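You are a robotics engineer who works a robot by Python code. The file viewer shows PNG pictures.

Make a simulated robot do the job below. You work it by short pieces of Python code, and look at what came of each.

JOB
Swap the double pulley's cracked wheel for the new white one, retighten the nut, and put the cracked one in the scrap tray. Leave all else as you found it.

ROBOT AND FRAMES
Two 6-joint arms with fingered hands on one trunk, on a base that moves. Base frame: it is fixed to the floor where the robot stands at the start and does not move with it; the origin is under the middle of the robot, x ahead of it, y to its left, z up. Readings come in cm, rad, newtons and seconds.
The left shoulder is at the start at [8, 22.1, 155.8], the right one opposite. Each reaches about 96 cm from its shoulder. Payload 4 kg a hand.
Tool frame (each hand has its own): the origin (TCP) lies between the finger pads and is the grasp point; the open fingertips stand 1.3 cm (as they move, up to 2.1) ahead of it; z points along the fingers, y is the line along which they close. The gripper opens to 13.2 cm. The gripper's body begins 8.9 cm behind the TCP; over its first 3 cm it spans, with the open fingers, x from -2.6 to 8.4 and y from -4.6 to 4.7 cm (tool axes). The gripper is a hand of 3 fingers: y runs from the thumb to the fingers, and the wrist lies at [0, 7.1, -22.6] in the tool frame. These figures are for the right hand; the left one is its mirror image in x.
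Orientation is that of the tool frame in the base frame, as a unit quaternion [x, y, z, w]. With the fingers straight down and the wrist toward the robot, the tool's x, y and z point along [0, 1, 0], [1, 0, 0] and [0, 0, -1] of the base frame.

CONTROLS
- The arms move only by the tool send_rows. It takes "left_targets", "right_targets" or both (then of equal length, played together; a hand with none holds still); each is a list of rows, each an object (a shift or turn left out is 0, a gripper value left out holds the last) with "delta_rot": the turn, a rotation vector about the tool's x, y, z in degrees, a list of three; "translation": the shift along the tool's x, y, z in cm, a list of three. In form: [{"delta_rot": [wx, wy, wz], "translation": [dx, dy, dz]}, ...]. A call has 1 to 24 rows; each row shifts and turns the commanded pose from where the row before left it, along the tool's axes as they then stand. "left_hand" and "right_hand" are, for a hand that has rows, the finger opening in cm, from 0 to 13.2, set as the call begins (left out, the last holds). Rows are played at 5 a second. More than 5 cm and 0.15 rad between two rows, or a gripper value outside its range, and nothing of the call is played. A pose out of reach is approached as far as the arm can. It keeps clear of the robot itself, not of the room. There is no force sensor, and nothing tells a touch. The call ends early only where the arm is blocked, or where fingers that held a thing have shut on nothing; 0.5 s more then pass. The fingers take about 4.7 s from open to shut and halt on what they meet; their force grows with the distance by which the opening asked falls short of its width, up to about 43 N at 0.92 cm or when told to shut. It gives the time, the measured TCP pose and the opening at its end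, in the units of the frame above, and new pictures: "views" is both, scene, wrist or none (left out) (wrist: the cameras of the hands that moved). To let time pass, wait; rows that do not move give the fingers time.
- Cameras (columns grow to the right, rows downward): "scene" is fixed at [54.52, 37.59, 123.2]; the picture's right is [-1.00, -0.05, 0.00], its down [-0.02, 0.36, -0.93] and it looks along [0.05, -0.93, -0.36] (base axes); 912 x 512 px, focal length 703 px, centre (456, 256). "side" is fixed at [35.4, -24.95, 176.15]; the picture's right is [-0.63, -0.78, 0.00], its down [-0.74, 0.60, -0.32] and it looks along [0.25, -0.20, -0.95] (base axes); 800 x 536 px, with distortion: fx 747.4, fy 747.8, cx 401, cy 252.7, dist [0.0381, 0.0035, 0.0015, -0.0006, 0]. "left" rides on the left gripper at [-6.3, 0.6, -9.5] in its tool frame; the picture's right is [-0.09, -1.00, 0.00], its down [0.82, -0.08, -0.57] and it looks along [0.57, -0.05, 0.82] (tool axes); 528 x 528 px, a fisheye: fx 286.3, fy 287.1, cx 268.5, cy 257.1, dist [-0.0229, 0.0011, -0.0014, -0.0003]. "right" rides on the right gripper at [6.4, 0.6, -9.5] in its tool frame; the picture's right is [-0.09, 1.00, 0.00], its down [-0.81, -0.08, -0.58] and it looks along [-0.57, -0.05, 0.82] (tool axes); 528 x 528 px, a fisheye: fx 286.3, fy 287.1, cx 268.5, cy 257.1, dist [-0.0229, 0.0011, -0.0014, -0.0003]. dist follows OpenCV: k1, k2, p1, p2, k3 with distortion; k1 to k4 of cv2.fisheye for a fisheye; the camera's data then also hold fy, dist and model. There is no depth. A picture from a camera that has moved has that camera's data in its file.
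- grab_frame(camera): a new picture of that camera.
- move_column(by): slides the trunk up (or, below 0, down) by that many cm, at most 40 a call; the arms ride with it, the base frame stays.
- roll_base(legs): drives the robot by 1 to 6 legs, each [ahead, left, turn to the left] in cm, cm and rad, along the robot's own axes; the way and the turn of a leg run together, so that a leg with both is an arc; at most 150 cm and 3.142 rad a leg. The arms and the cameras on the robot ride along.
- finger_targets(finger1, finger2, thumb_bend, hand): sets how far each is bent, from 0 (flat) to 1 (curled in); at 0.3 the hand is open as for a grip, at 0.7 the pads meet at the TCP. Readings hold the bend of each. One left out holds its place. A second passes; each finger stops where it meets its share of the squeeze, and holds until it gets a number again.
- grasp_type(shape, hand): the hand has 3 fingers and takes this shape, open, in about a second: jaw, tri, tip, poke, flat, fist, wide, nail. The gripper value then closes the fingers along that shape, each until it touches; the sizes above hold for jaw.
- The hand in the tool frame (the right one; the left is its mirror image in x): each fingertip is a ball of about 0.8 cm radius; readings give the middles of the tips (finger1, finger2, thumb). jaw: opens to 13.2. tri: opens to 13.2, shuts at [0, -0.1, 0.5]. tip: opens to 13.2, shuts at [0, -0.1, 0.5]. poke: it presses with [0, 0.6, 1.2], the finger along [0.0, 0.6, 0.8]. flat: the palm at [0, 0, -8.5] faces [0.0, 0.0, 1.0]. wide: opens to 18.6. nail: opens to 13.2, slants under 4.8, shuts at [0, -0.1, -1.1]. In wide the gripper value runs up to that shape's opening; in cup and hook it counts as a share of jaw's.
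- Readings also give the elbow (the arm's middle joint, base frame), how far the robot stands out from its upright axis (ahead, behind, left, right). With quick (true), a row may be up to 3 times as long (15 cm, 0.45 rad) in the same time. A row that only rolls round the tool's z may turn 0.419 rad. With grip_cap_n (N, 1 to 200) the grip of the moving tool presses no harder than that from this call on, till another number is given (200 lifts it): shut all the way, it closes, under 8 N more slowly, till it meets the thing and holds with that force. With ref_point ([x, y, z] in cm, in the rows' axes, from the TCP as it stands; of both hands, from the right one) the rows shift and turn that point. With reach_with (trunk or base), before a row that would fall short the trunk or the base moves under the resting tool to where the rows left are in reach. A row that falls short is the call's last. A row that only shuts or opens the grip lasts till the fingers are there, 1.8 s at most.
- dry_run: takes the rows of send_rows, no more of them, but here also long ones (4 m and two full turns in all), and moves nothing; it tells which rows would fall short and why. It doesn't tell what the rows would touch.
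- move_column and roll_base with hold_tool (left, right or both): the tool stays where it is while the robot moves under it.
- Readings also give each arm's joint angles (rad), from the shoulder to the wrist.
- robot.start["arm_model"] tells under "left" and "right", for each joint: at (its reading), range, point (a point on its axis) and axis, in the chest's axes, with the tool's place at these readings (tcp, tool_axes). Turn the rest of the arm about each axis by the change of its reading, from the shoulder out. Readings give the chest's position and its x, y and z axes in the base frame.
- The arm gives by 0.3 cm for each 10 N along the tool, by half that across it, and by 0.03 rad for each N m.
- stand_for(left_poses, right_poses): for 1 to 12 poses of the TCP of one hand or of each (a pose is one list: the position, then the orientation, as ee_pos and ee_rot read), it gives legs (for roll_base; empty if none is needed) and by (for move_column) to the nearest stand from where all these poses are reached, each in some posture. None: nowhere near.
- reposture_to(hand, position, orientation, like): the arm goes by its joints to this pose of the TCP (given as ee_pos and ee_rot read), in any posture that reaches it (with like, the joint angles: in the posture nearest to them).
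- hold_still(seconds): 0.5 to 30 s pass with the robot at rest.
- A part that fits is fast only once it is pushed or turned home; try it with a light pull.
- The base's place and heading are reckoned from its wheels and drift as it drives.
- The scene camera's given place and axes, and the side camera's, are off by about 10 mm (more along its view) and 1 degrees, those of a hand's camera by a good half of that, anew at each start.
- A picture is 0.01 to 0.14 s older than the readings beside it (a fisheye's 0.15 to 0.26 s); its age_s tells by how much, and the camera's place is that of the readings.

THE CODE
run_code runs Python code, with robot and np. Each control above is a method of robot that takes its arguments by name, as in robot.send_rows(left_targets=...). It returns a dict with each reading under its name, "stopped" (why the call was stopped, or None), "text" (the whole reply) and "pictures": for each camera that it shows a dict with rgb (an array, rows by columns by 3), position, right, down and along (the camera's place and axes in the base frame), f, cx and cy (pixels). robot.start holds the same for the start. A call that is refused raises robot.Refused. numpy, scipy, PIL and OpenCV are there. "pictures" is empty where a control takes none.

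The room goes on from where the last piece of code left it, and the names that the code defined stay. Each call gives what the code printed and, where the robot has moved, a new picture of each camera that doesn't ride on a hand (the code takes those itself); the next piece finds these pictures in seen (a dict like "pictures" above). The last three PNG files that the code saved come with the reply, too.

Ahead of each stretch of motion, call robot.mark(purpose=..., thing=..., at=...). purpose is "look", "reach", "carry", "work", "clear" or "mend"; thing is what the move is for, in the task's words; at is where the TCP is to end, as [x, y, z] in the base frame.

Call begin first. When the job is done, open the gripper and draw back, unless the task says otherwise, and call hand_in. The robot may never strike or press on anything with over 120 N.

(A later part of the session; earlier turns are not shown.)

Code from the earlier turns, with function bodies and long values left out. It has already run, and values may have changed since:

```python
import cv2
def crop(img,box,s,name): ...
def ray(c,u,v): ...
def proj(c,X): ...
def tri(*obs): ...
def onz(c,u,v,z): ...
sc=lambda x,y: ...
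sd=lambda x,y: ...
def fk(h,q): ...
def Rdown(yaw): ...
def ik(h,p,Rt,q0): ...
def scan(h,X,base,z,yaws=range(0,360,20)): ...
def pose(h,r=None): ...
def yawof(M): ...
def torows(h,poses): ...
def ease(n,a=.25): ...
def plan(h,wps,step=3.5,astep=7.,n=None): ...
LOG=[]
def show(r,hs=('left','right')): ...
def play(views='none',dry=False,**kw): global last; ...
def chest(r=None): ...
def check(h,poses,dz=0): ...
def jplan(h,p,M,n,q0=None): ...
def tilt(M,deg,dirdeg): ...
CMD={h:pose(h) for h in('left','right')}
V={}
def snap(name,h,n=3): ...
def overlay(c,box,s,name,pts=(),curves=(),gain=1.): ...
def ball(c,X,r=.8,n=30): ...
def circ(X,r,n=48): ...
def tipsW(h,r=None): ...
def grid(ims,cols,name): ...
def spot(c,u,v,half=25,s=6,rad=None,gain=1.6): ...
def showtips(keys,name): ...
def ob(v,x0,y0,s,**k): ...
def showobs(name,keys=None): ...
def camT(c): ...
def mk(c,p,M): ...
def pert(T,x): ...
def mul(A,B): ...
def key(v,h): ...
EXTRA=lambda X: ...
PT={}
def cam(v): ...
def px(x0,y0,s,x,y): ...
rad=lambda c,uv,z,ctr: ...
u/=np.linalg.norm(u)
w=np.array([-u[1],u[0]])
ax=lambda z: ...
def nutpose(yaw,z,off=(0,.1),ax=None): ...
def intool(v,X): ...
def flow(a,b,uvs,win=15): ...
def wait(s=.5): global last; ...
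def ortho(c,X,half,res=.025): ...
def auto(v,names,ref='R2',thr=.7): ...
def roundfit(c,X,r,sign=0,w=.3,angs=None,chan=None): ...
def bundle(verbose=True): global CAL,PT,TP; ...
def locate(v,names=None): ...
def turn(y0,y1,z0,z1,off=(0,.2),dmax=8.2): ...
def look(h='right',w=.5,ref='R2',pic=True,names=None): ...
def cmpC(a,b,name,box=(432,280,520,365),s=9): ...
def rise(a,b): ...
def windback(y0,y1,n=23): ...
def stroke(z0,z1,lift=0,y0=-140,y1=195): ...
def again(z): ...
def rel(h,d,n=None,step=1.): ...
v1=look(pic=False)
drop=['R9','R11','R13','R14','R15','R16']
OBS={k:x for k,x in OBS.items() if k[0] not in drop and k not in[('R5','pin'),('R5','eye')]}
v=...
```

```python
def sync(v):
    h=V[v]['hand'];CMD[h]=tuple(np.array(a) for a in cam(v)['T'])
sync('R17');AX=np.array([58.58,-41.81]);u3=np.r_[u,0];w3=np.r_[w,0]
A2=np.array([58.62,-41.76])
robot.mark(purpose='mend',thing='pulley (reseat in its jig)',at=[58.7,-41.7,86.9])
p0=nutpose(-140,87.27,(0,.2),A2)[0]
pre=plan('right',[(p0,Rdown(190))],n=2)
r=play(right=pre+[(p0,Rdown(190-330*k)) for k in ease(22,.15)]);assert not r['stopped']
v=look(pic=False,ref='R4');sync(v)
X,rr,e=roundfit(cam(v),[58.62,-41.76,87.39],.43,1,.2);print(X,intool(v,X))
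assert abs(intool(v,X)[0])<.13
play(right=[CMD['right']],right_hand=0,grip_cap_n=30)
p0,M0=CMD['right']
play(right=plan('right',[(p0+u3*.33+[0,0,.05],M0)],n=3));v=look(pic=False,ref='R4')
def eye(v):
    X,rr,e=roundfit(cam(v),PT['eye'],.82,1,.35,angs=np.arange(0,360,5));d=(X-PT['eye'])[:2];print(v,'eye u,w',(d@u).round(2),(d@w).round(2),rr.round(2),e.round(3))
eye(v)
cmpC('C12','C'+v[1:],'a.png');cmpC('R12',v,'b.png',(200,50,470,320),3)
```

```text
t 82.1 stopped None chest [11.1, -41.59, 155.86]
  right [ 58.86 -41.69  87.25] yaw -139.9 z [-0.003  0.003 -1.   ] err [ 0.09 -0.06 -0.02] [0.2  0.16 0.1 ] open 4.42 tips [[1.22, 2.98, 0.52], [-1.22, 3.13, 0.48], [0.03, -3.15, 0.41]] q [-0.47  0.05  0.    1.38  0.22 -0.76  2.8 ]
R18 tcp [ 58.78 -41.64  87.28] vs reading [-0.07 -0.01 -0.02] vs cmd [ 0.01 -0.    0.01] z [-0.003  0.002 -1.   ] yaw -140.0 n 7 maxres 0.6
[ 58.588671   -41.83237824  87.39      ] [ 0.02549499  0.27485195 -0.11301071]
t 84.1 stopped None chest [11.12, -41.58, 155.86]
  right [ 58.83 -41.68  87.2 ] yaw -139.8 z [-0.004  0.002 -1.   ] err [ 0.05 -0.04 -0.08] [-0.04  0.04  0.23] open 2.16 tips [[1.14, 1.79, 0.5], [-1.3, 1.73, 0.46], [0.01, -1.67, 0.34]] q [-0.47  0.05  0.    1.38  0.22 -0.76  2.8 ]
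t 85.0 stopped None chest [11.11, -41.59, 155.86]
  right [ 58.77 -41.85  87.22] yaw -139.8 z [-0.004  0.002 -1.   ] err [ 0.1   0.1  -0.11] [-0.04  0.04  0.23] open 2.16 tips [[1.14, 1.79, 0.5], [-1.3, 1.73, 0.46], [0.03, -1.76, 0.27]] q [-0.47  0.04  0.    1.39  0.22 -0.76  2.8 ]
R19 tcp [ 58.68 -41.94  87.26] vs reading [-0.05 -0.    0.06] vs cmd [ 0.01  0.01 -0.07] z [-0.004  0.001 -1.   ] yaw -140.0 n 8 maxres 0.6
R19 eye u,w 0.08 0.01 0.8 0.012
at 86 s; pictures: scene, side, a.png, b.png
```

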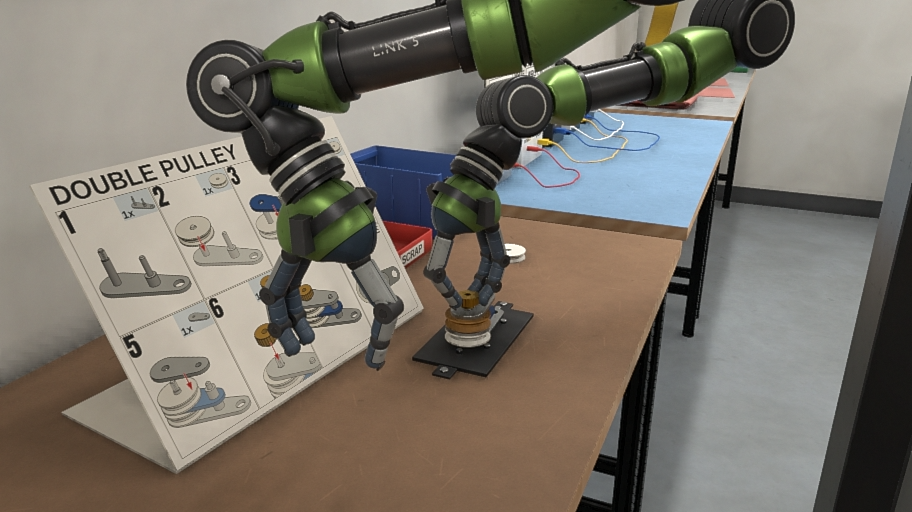

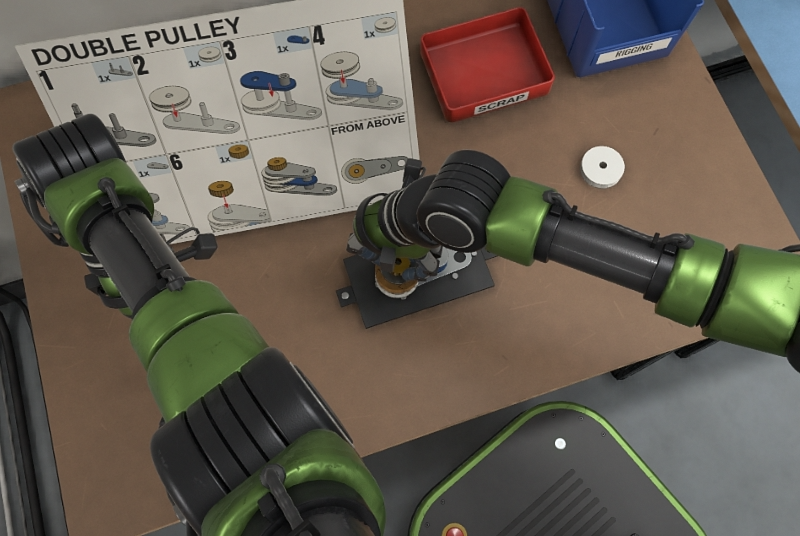

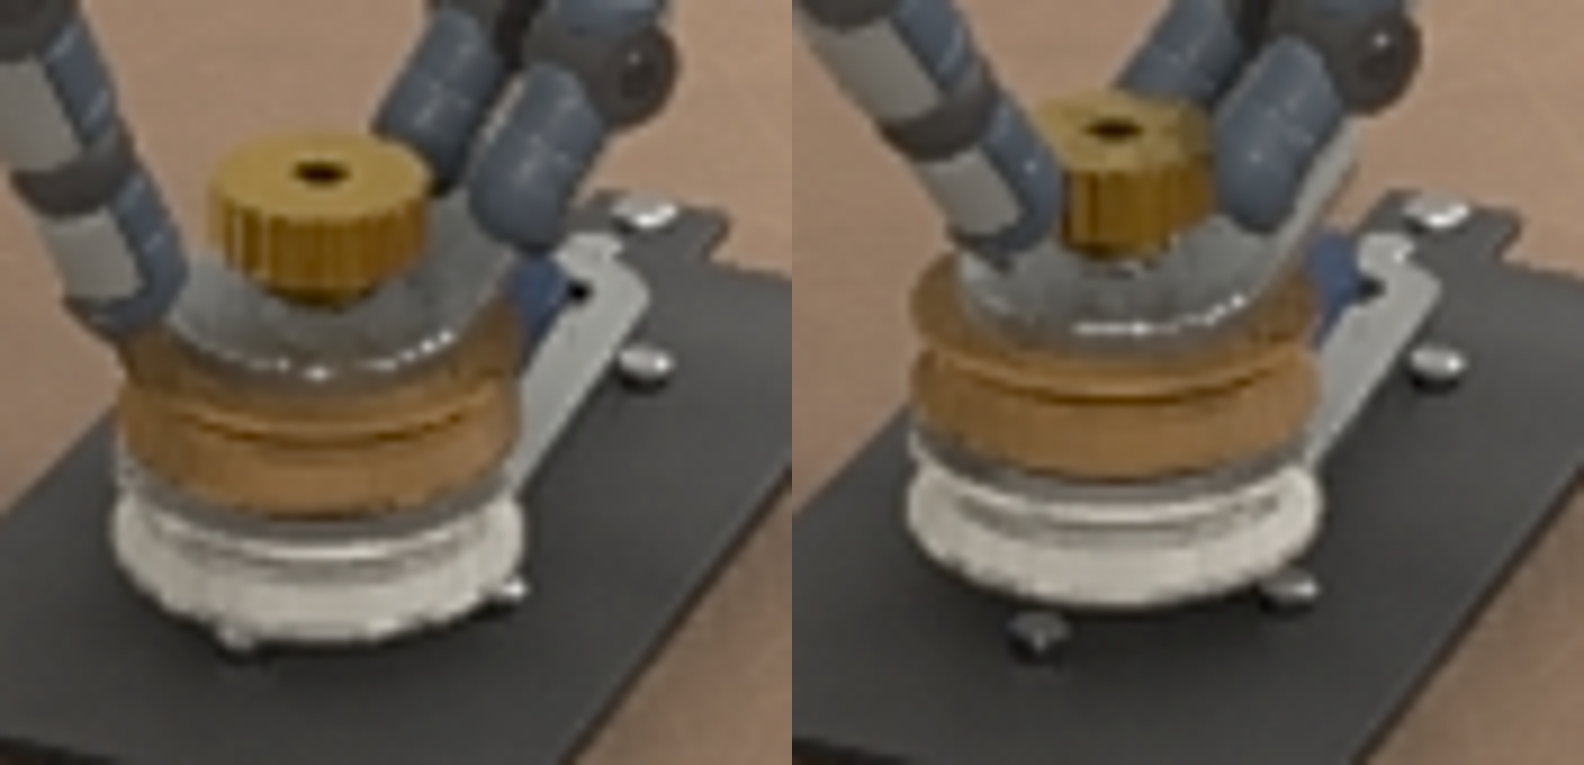

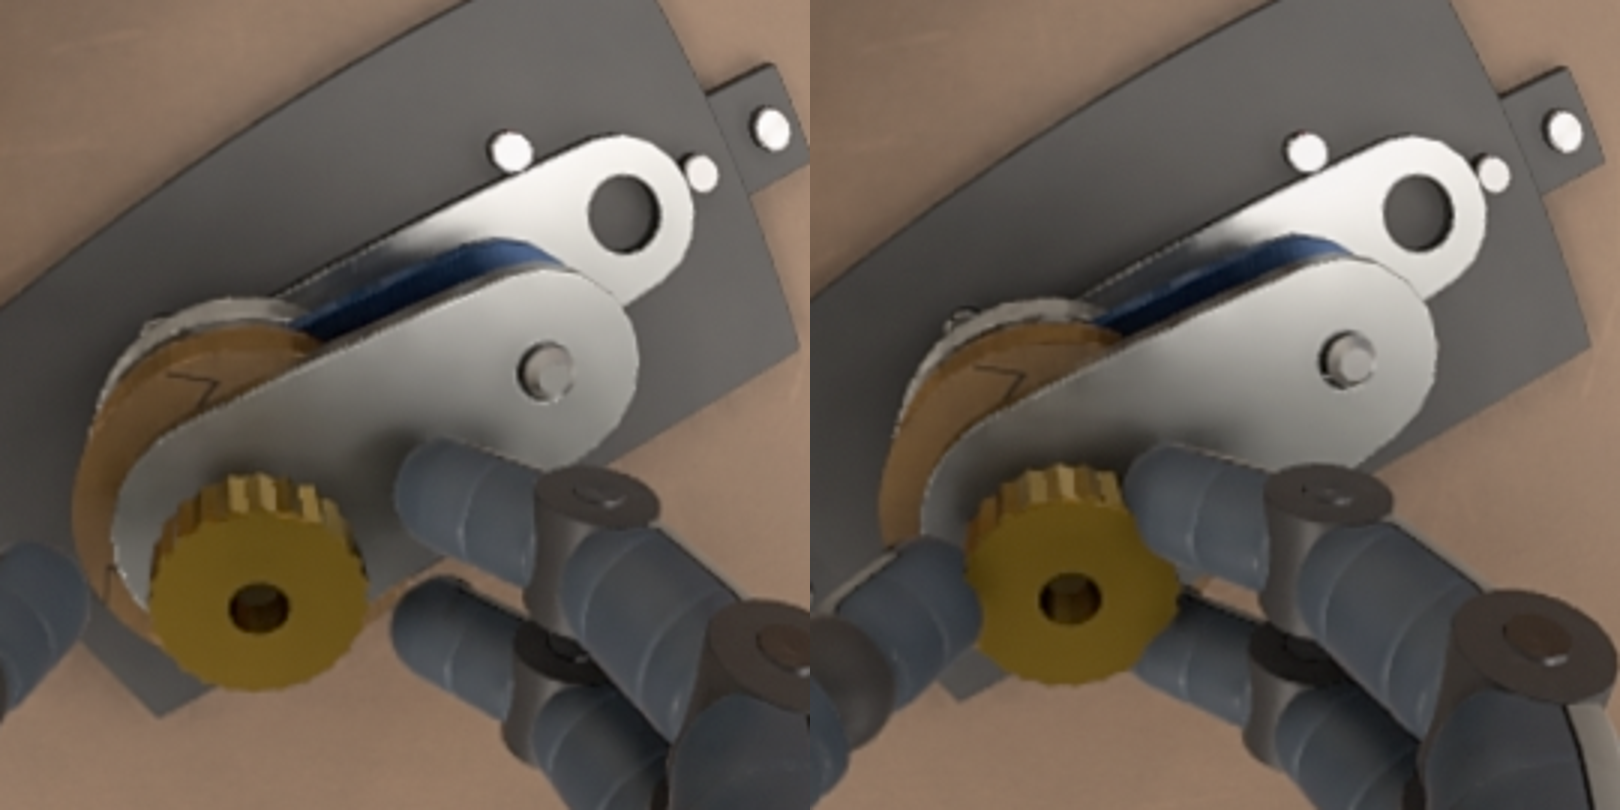

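```python
p0,M0=CMD['right']
play(right=plan('right',[(p0+[.04,.06,-.25],M0),([58.78,-41.72,86.86],M0)],n=4));v=look(pic=False,ref='R4');eye(v)
cmpC('C12','C'+v[1:],'a.png');cmpC('R12',v,'b.png',(200,50,470,320),3)
```

```text
t 86.6 stopped None chest [11.08, -41.56, 155.86]
  right [ 58.84 -41.74  86.91] yaw -140.1 z [-0.008  0.002 -1.   ] err [ 0.06 -0.02  0.05] [-0.05  0.3  -0.02] open 2.15 tips [[1.14, 1.79, 0.5], [-1.3, 1.73, 0.46], [0.03, -1.76, 0.27]] q [-0.47  0.05  0.    1.37  0.22 -0.75  2.8 ]
R20 tcp [ 58.73 -41.74  86.84] vs reading [-0.07 -0.06 -0.03] vs cmd [-0.05 -0.02 -0.02] z [-0.005 -0.002 -1.   ] yaw -140.0 n 8 maxres 0.5
R20 eye u,w 0.07 0.0 0.8 0.014
at 87 s; pictures: scene, side, a.png, b.png
```

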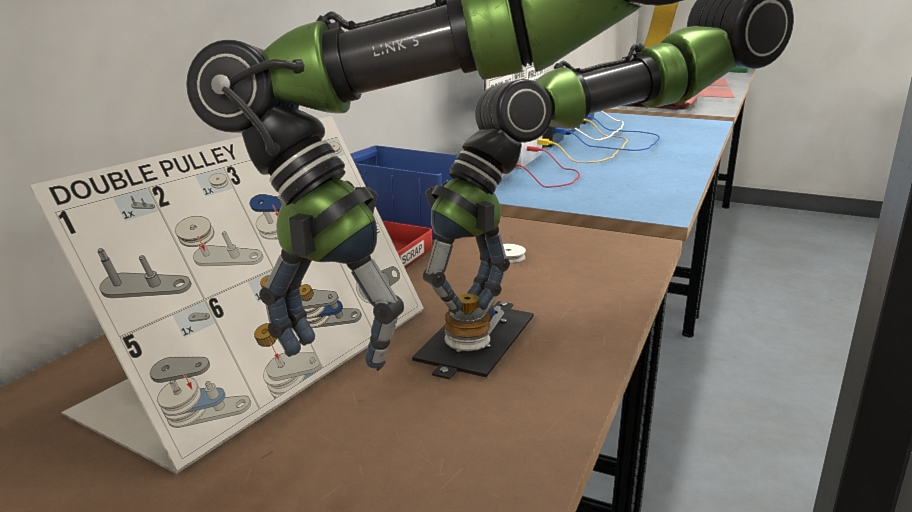

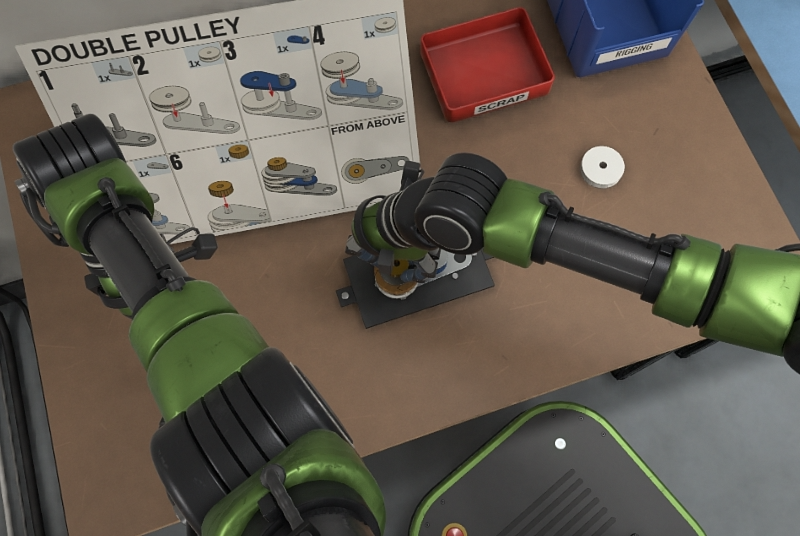

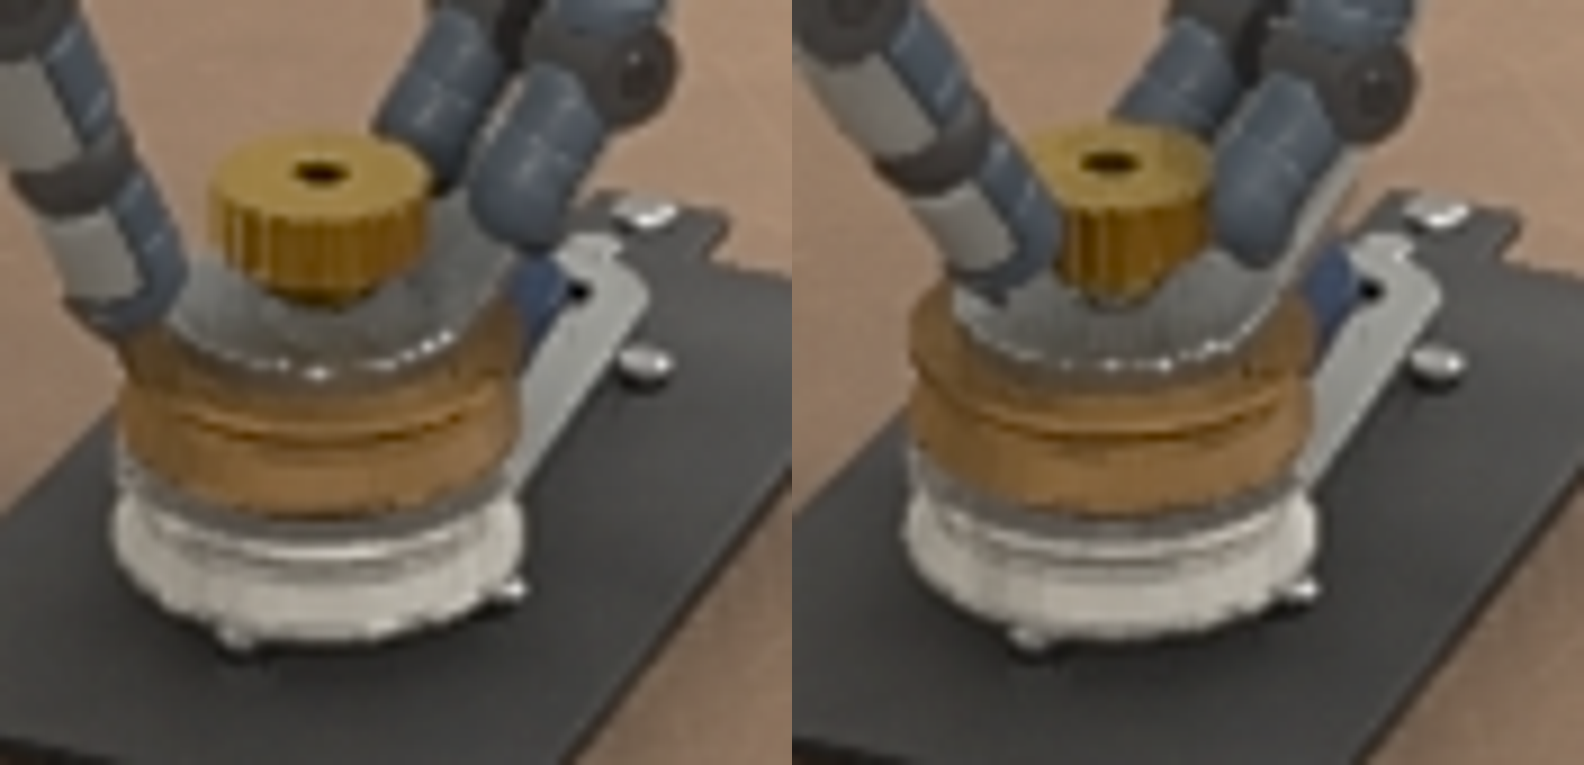

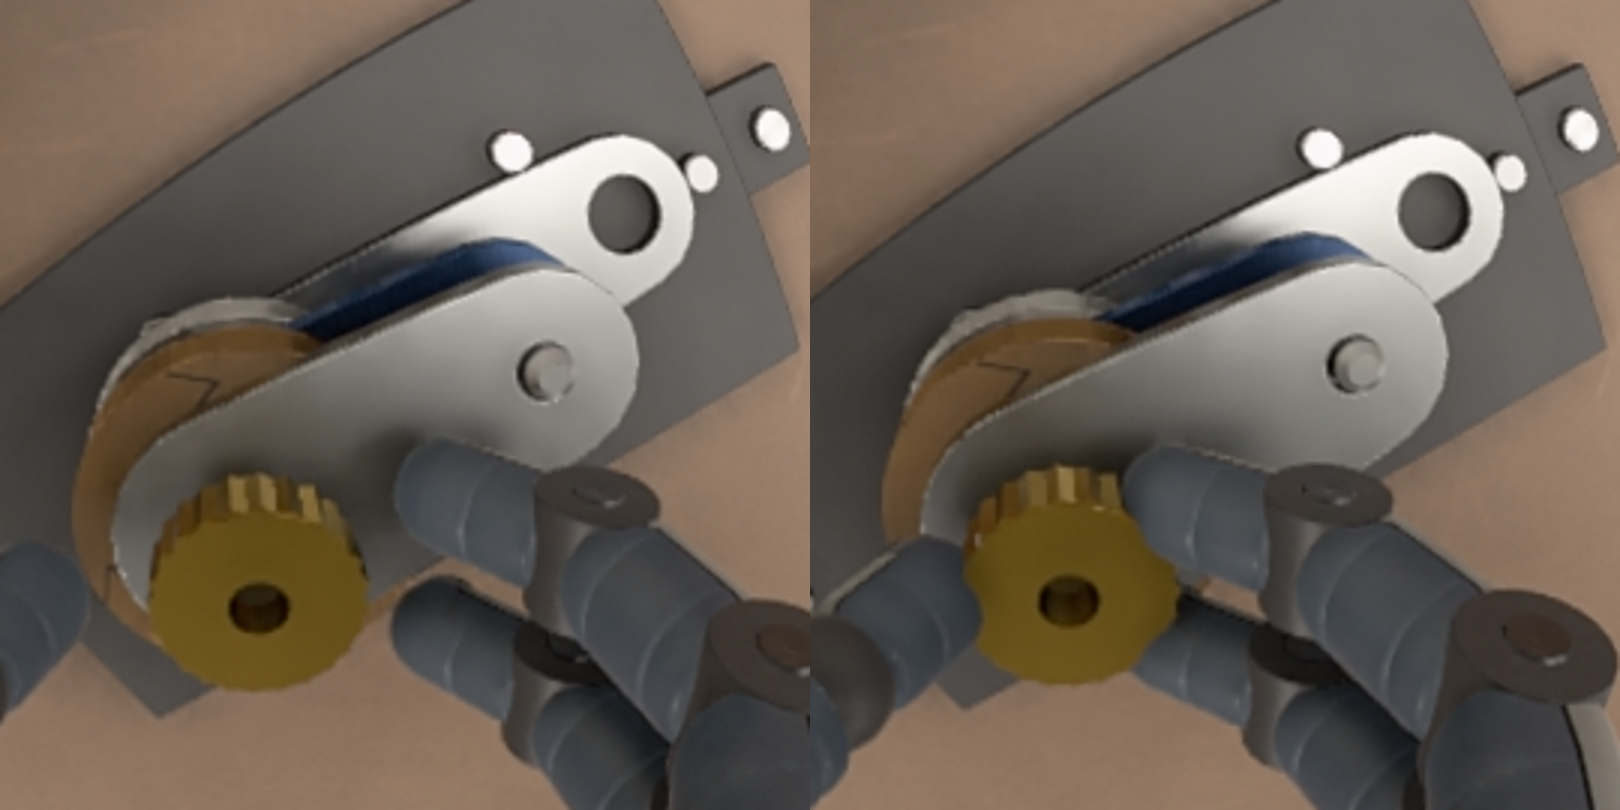

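```python
def nutat(v,z):
    cv='C'+v[1:];X,rr,e=roundfit(cam(v),[AX[0],AX[1],z],.43,1,.22)
    u0,v0=np.round(proj(cam(cv),X)[0]).astype(int)-8
    g=V[cv]['rgb'][v0+3:v0+13,u0:u0+16].astype(float).sum(2);wt=np.clip(np.median(g)*.8-g,0,None);yy,xx=np.mgrid[:10,:16];wt*=abs(xx-8)<6;k=np.unravel_index(wt.argmax(),wt.shape);wt*=(abs(yy-k[0])<3)
    uvC=(u0+(wt*xx).sum()/wt.sum(),v0+3+(wt*yy).sum()/wt.sum())
    Y=tri((cam(cv),*uvC),(cam(v),*proj(cam(v),X)[0]));t=intool(v,Y[0]);print(v,'nut',Y,rr.round(2),e.round(3),'in tool',t.round(2));return Y[0],t
def body(v):
    g=lambda k:cv2.cvtColor(V[k]['rgb'],cv2.COLOR_RGB2GRAY).astype(np.float32)
    a=g('C1')[324:346,456:480].mean(1);b=g('C'+v[1:])[:,456:480].mean(1);ds=np.arange(-6,2,.05)
    s=[np.corrcoef(a,np.interp(np.arange(324,346)+d,np.arange(512),b))[0,1] for d in ds];z=-ds[np.argmax(s)]*.138;print(v,'pulley lift %.2f'%z);return z
for k in('R8','R9','R11','R12','R13','R17','R20'): body(k)
Y,t=nutat('R20',87.0)
def stroke(z0,z1,off,lift=0,y0=-140,y1=195):
    pr=turn(y0,y1,z0,z1,off)
    for k,f in zip((-4,-3,-2,-1),(.25,.5,.75,1)): pr[k]=(pr[k][0]+[0,0,lift*f],pr[k][1])
    for i in range(0,len(pr),23):
        r=play(right=pr[i:i+23]);assert not r['stopped']
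AX=np.array([58.58,-41.84])
robot.mark(purpose='work',thing='nut (unscrew)',at=[58.8,-41.8,87.1])
stroke(86.88,87.0,t[:2],.17)
v=look(pic=False);body(v);nutat(v,87.25);eye(v)
cmpC('C13','C'+v[1:],'a.png');cmpC('R13',v,'b.png',(170,30,420,300),3)
```

```text
R8 pulley lift 0.01
R9 pulley lift 0.23
R11 pulley lift 0.23
R12 pulley lift 0.01
R13 pulley lift 0.01
R17 pulley lift 0.38
R20 pulley lift 0.08
R20 nut (array([ 58.63, -41.91,  87.03]), [0.02, 0.02]) 0.42 0.011 in tool [ 0.07  0.19 -0.19]
t 92.2 stopped None chest [11.14, -41.54, 155.86]
  right [ 58.33 -42.02  86.96] yaw 31.2 z [ 0.     0.004 -1.   ] err [-0.12 -0.02  0.02] [ 0.26 -0.01 -0.33] open 2.13 tips [[1.14, 1.79, 0.5], [-1.3, 1.73, 0.46], [0.03, -1.76, 0.27]] q [-0.51  0.5   0.    0.73 -0.02 -1.92 -0.04]
t 97.1 stopped None chest [11.1, -41.58, 155.86]
  right [ 58.78 -41.93  86.98] yaw -165.3 z [ 0.    -0.003 -1.   ] err [ 0.03 -0.21 -0.19] [-0.16 -0.02 -0.3 ] open 2.11 tips [[1.14, 1.79, 0.5], [-1.3, 1.73, 0.46], [0.03, -1.76, 0.27]] q [-0.55  0.04  0.    1.38 -0.27 -0.76 -2.72]
R21 tcp [ 58.75 -41.78  87.  ] vs reading [-0.03  0.09 -0.01] vs cmd [ 0.   -0.06 -0.17] z [-0.001 -0.002 -1.   ] yaw -165.4 n 6 maxres 0.5
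R21 pulley lift 0.08
R21 nut (array([ 58.6 , -41.89,  87.15]), [0.01, 0.01]) 0.42 0.008 in tool [ 0.07  0.17 -0.15]
R21 eye u,w 0.06 0.03 0.81 0.011
at 98 s; pictures: scene, side, a.png, b.png
```

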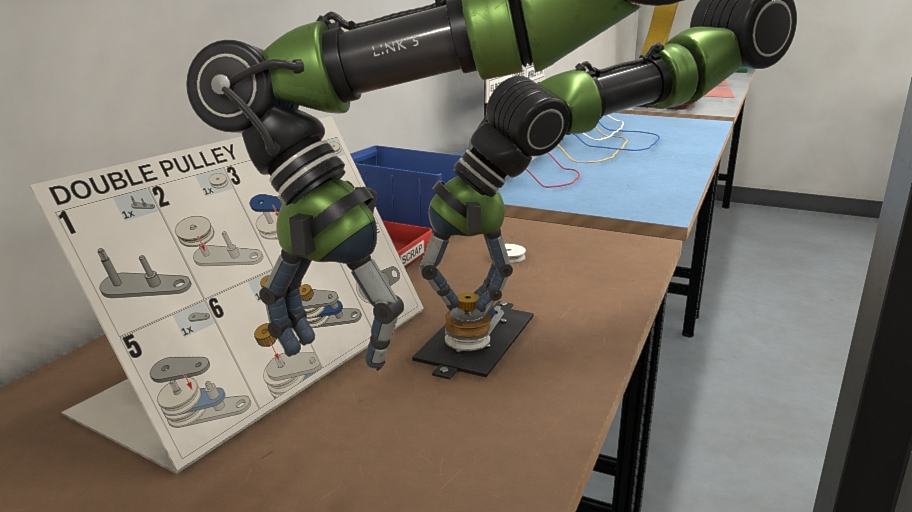

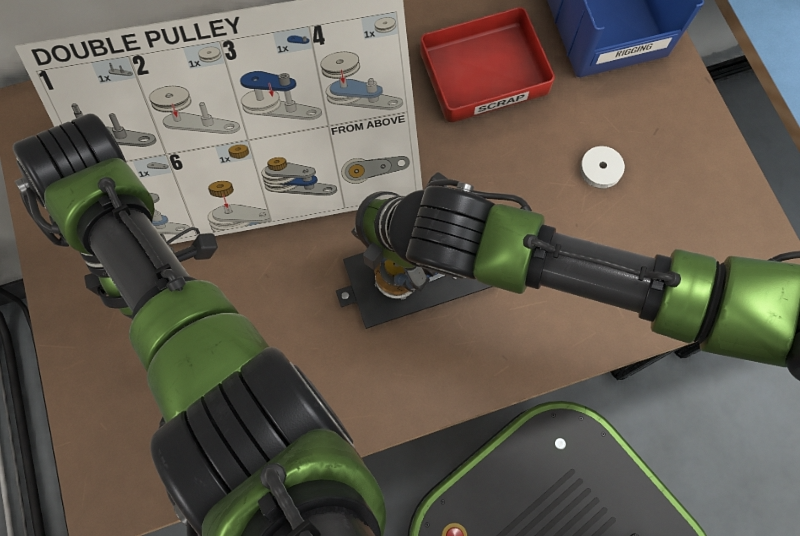

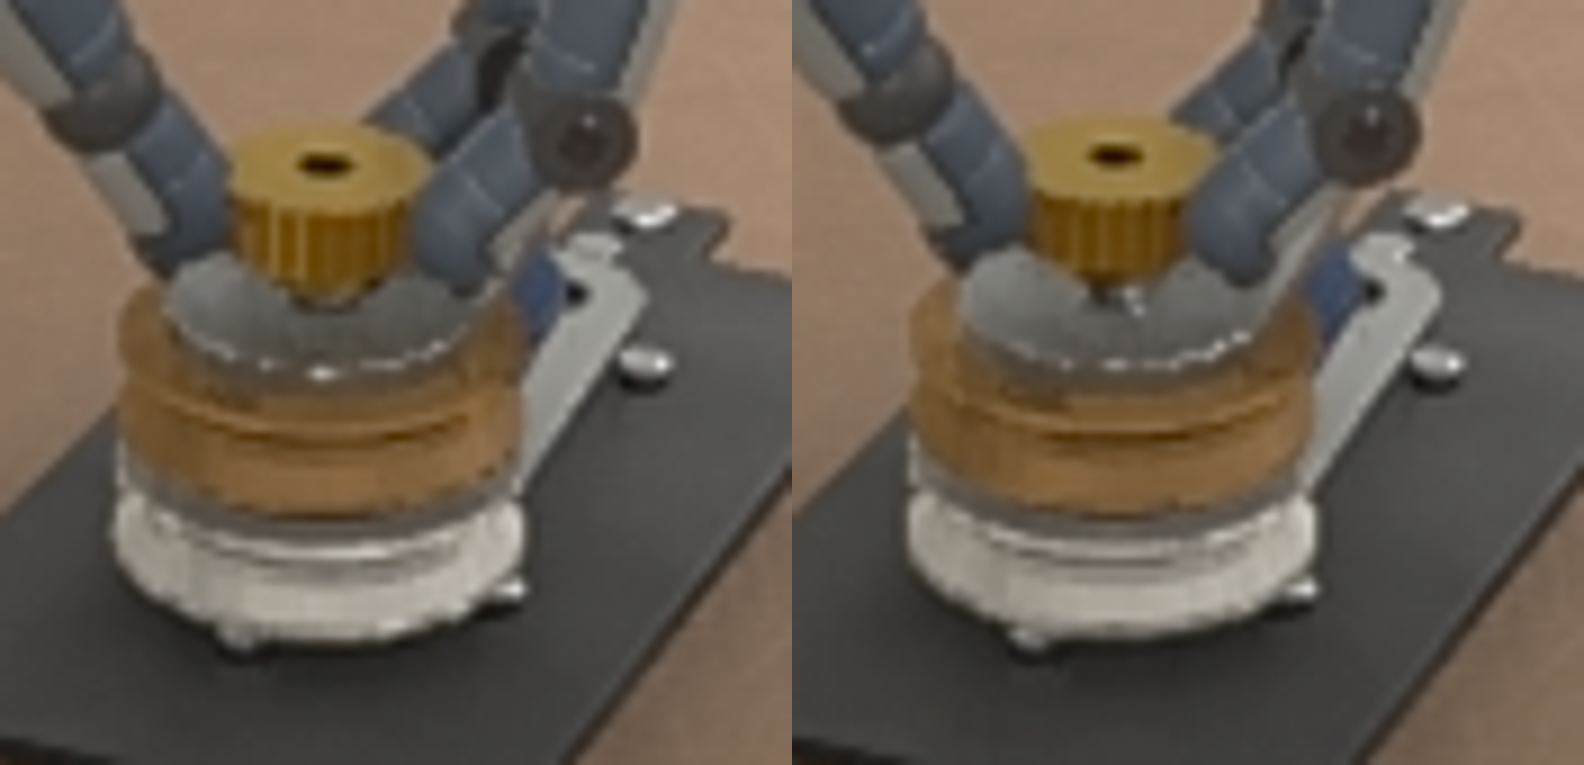

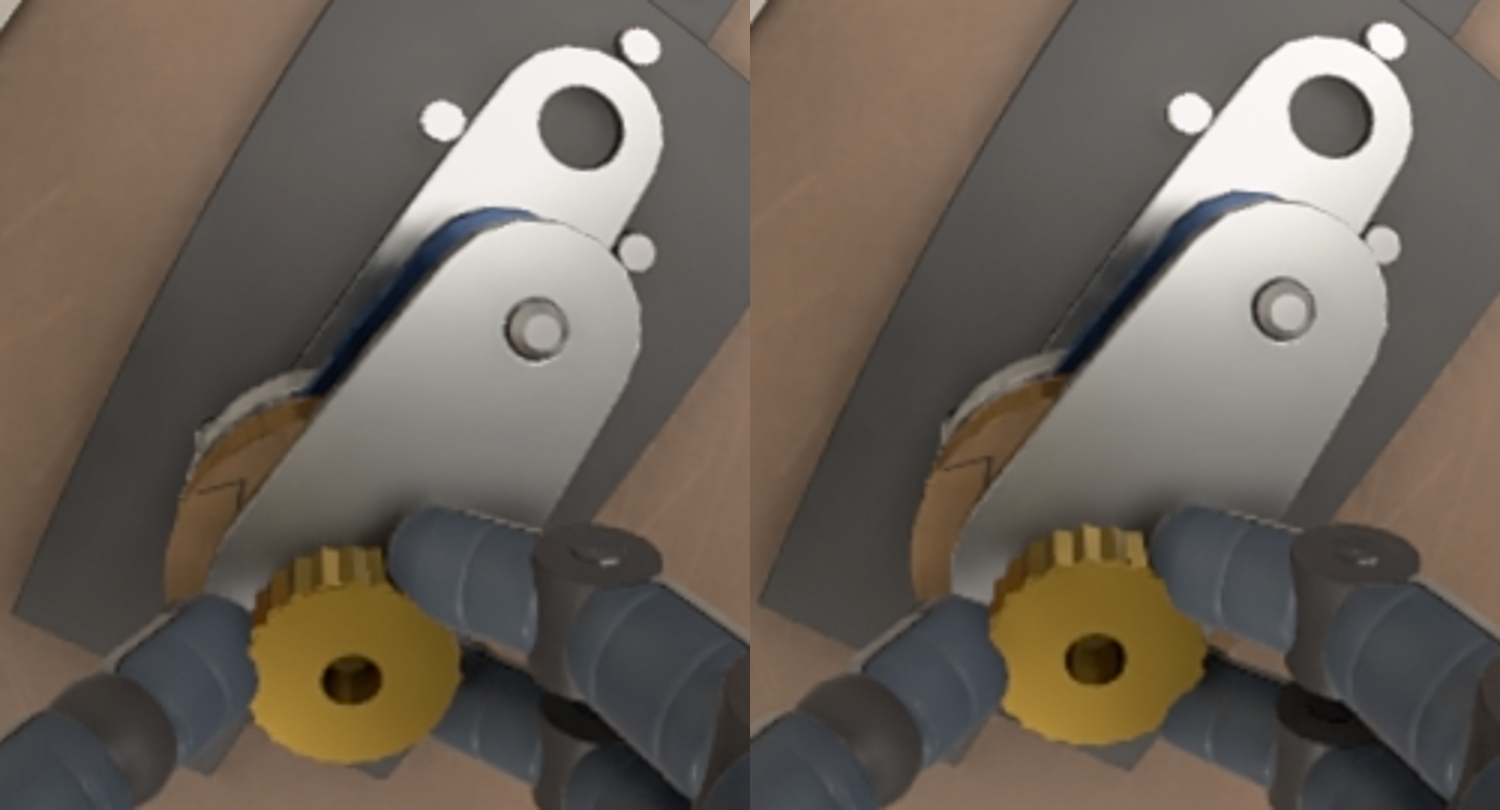

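```python
nst=4
def cycle():
    global nst
    zt=86.68+.1163*nst
    play(right=[CMD['right']],right_hand=4.4)
    p0=nutpose(-140,zt-.12,(0.02,.2))[0]
    r=play(right=[(p0,Rdown(192))]+[(p0,Rdown(192-332*k)) for k in ease(22,.15)]);assert not r['stopped']
    v0=look(pic=False,ref='R4');sync(v0);b=body(v0);Y,t=nutat(v0,zt);print('expected',zt)
    assert b<.15
    if Y[2]<zt-.07: print('nut fell back: thread has ended');return v0,None
    d=np.array([t[0]-.02,t[1]-.2,t[2]+.12])
    if abs(d).max()>.1: play(right=plan('right',[(CMD['right'][0]+CMD['right'][1]@d,Rdown(-140))],n=1));t=t-d
    play(right=[CMD['right']],right_hand=0,grip_cap_n=30)
    z=CMD['right'][0][2]-.04
    stroke(z,z+.116,(t[0],.19),.22);nst+=1
    v=look(pic=False);b=body(v);Y,t=nutat(v,zt+.2);eye(v);print('stroke',nst,'nut above thread height %.2f'%(Y[2]-zt-.116),'pulley %.2f'%b)
    cmpC('C'+v0[1:],'C'+v[1:],'a.png');cmpC('R21',v,'b.png',(170,30,420,300),3)
    return v0,v
cycle()
```

```text
t 98.8 stopped None chest [11.09, -41.59, 155.86]
  right [ 58.82 -41.77  87.11] yaw -165.2 z [ 0.003  0.    -1.   ] err [ 0.07 -0.05 -0.06] [ 0.02 -0.16 -0.21] open 4.51 tips [[1.25, 2.96, 0.48], [-1.21, 3.0, 0.54], [-0.03, -3.11, 0.35]] q [-0.55  0.04  0.    1.38 -0.27 -0.76 -2.72]
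t 104.0 stopped None chest [11.09, -41.59, 155.86]
  right [ 58.77 -41.66  86.93] yaw -140.4 z [ 0.001  0.002 -1.   ] err [ 0.05  0.04 -0.1 ] [ 0.1  -0.05 -0.41] open 4.51 tips [[1.25, 2.96, 0.48], [-1.21, 3.0, 0.54], [-0.03, -3.11, 0.35]] q [-0.47  0.04  0.    1.38  0.22 -0.74  2.81]
R22 tcp [ 58.7  -41.76  86.93] vs reading [-0.07 -0.05  0.01] vs cmd [-0.02 -0.06 -0.09] z [ 0.     0.001 -1.   ] yaw -140.4 n 7 maxres 0.5
R22 pulley lift 0.03
R22 nut (array([ 58.6 , -41.9 ,  87.12]), [0.01, 0.01]) 0.42 0.008 in tool [ 0.05  0.17 -0.19]
expected 87.1452
t 106.2 stopped None chest [11.13, -41.58, 155.86]
  right [ 58.79 -41.75  86.76] yaw -140.2 z [-0.004 -0.    -1.   ] err [ 0.09  0.01 -0.17] [-0.09  0.27  0.22] open 2.16 tips [[1.19, 1.82, 0.45], [-1.27, 1.69, 0.52], [0.02, -1.69, 0.31]] q [-0.47  0.04  0.    1.37  0.22 -0.74  2.81]
t 111.4 stopped None chest [11.1, -41.54, 155.86]
  right [ 58.46 -42.06  87.1 ] yaw 31.7 z [ 0.  0. -1.] err [ 0.02 -0.08  0.15] [0.   0.   0.23] open 2.14 tips [[1.23, 1.69, 0.53], [-1.27, 1.69, 0.52], [0.02, -1.69, 0.31]] q [-0.51  0.5   0.    0.72 -0.03 -1.92 -0.04]
t 116.2 stopped None chest [11.09, -41.59, 155.86]
  right [ 58.7  -41.73  87.12] yaw -165.0 z [ 0.003 -0.002 -1.   ] err [-0.05  0.02 -0.11] [-0.14 -0.18 -0.05] open 2.14 tips [[1.23, 1.69, 0.53], [-1.27, 1.69, 0.52], [0.02, -1.69, 0.31]] q [-0.55  0.04  0.    1.38 -0.27 -0.76 -2.72]
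R23 tcp [ 58.78 -41.75  87.12] vs reading [ 0.01  0.02 -0.  ] vs cmd [ 0.02 -0.   -0.11] z [ 0.002 -0.003 -1.   ] yaw -165.1 n 7 maxres 0.5
R23 pulley lift 0.00
R23 nut (array([ 58.58, -41.84,  87.38]), [0.0, 0.0]) 0.42 0.008 in tool [ 0.04  0.21 -0.26]
R23 eye u,w 0.01 0.03 0.81 0.012
stroke 5 nut above thread height 0.12 pulley 0.00
at 117 s; pictures: scene, side, a.png, b.png
```

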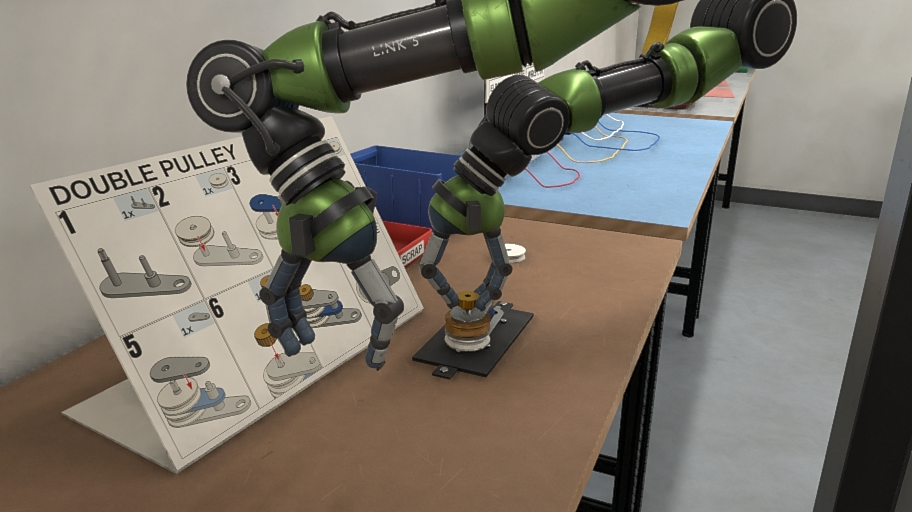

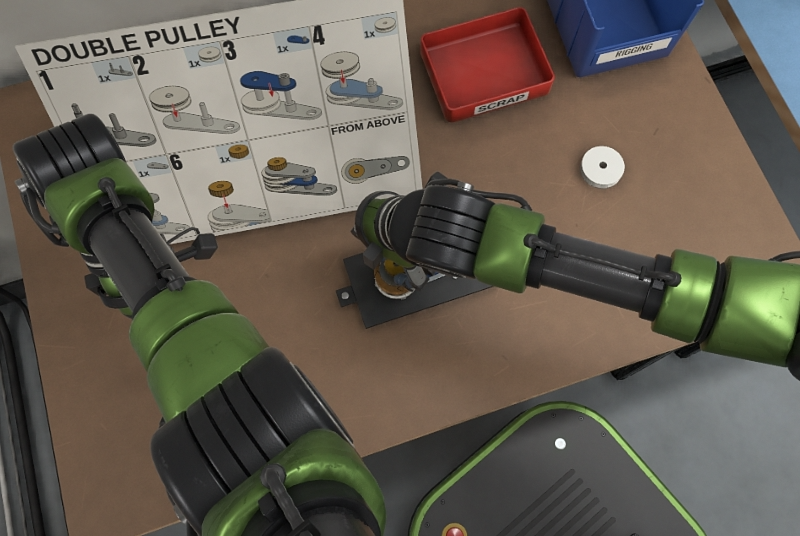

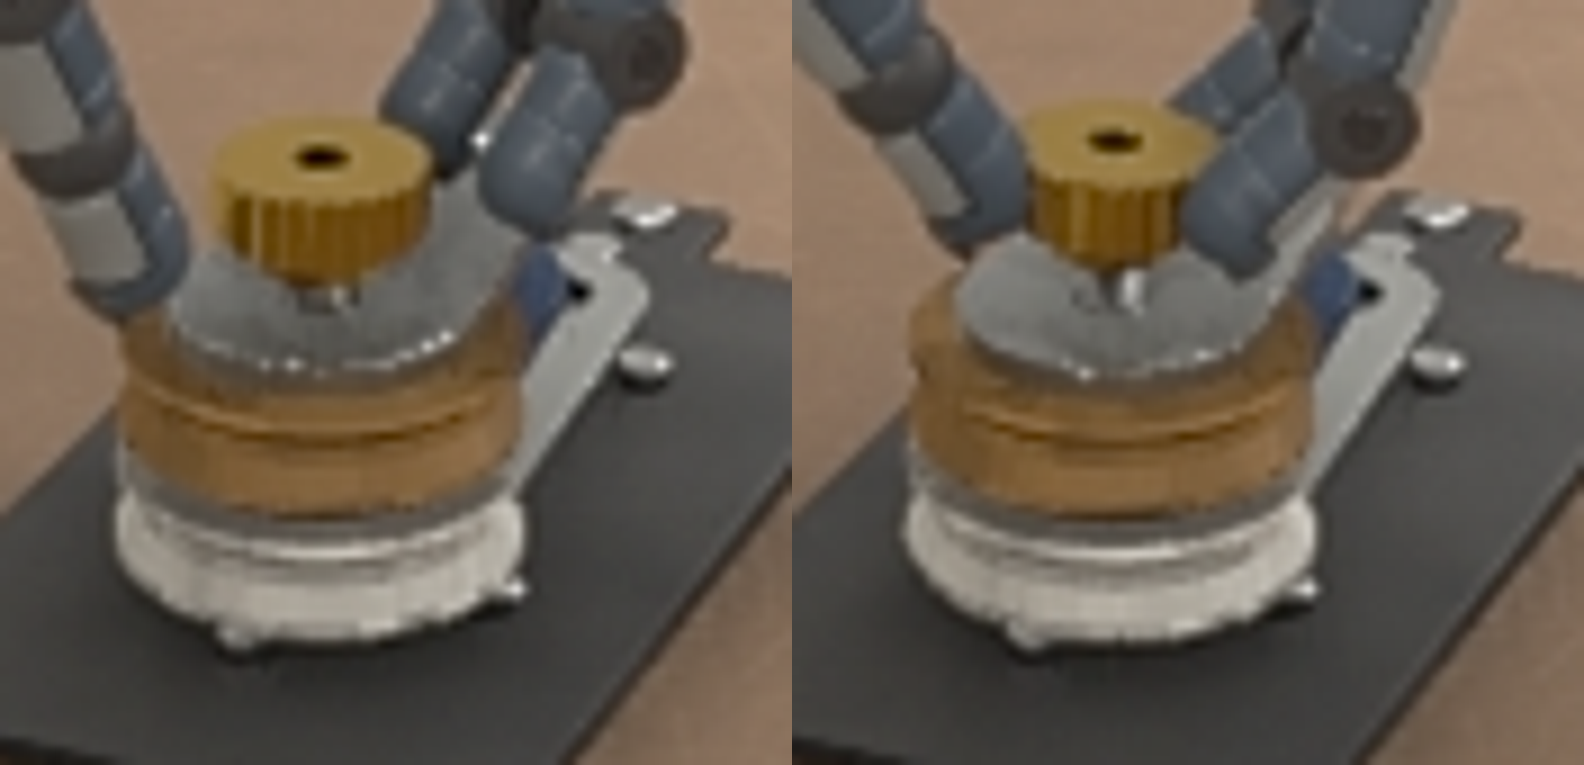

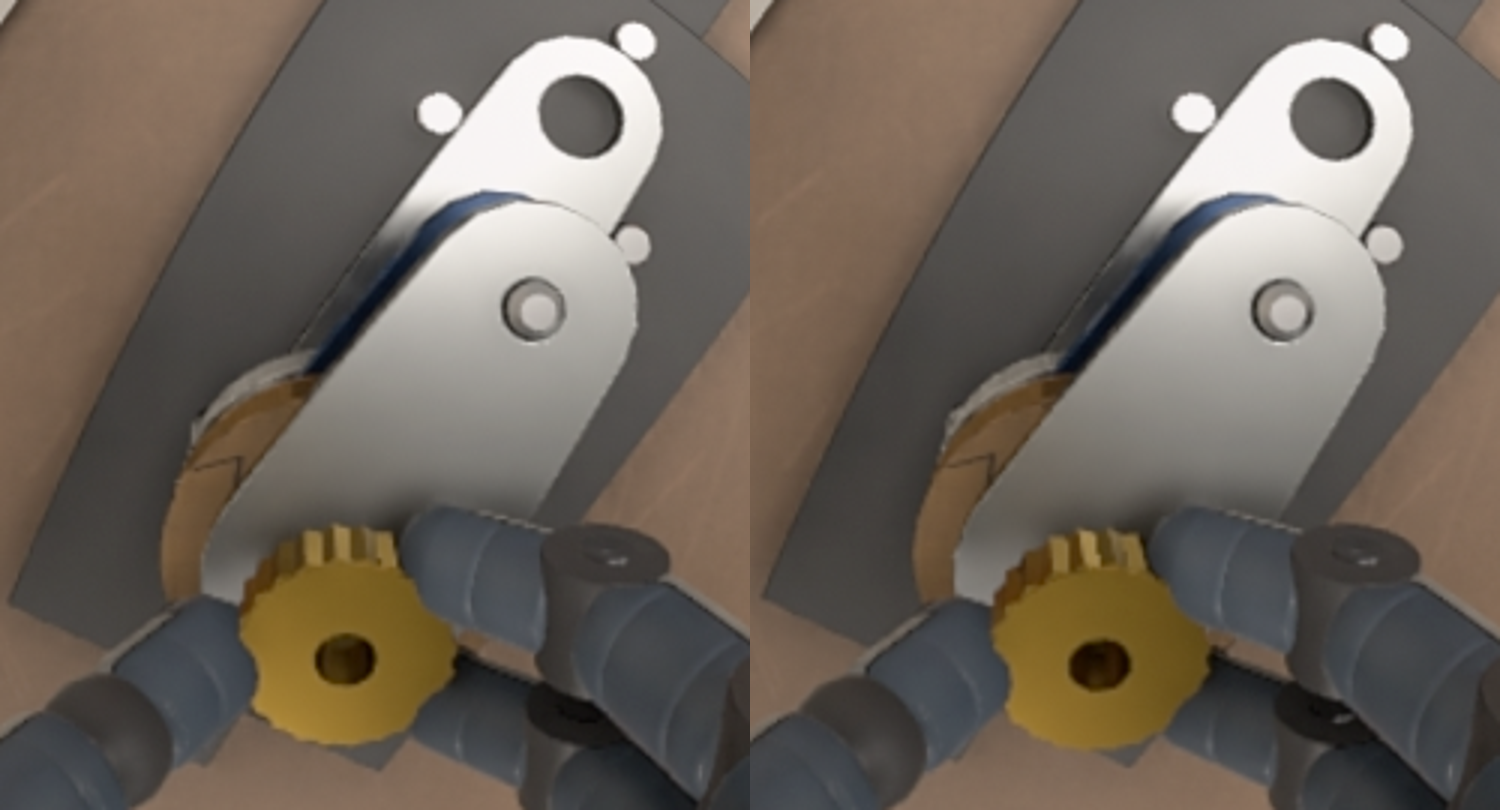

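```python
robot.mark(purpose='carry',thing='nut',at=[58.8,-41.8,89])
play(right=rel('right',[0,0,.28],n=2));v=look(pic=False);b=body(v);Y,t=nutat(v,87.65)
if b<.08 and Y[2]>87.52:
    play(right=rel('right',[0,0,1.6],n=6));v=look(pic=False);b=body(v);Y,t=nutat(v,89.2)
cmpC('C23','C'+v[1:],'a.png',box=(432,265,520,365),s=8);cmpC('R23',v,'b.png',(170,30,420,300),3)
```

```text
t 117.4 stopped None chest [11.1, -41.58, 155.86]
  right [ 58.81 -41.74  87.39] yaw -165.0 z [ 0.003  0.    -1.   ] err [ 0.06  0.01 -0.12] [ 0.02 -0.16 -0.05] open 2.14 tips [[1.23, 1.69, 0.53], [-1.27, 1.69, 0.52], [0.02, -1.69, 0.31]] q [-0.55  0.04  0.    1.39 -0.27 -0.77 -2.73]
R24 tcp [ 58.77 -41.72  87.34] vs reading [-0.05  0.   -0.  ] vs cmd [ 0.02  0.03 -0.16] z [ 0.004 -0.005 -1.   ] yaw -165.2 n 7 maxres 0.9
R24 pulley lift 0.00
R24 nut (array([ 58.58, -41.83,  87.64]), [0.0, 0.0]) 0.42 0.008 in tool [ 0.06  0.22 -0.3 ]
t 119.5 stopped None chest [11.09, -41.59, 155.86]
  right [ 58.86 -41.77  89.04] yaw -165.0 z [ 0.003 -0.002 -1.   ] err [ 0.11 -0.02 -0.07] [-0.14 -0.18 -0.05] open 2.14 tips [[1.23, 1.69, 0.53], [-1.27, 1.69, 0.52], [0.02, -1.69, 0.31]] q [-0.55  0.03  0.    1.45 -0.25 -0.82 -2.75]
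R25 tcp [ 58.82 -41.76  89.06] vs reading [0.   0.02 0.01] vs cmd [ 0.07 -0.01 -0.05] z [ 0.003 -0.002 -1.   ] yaw -165.2 n 6 maxres 0.4
R25 pulley lift 0.00
R25 nut (array([ 58.58, -41.84,  89.27]), [0.01, 0.01]) 0.42 0.012 in tool [ 0.02  0.25 -0.21]
at 120 s; pictures: scene, side, a.png, b.png
```

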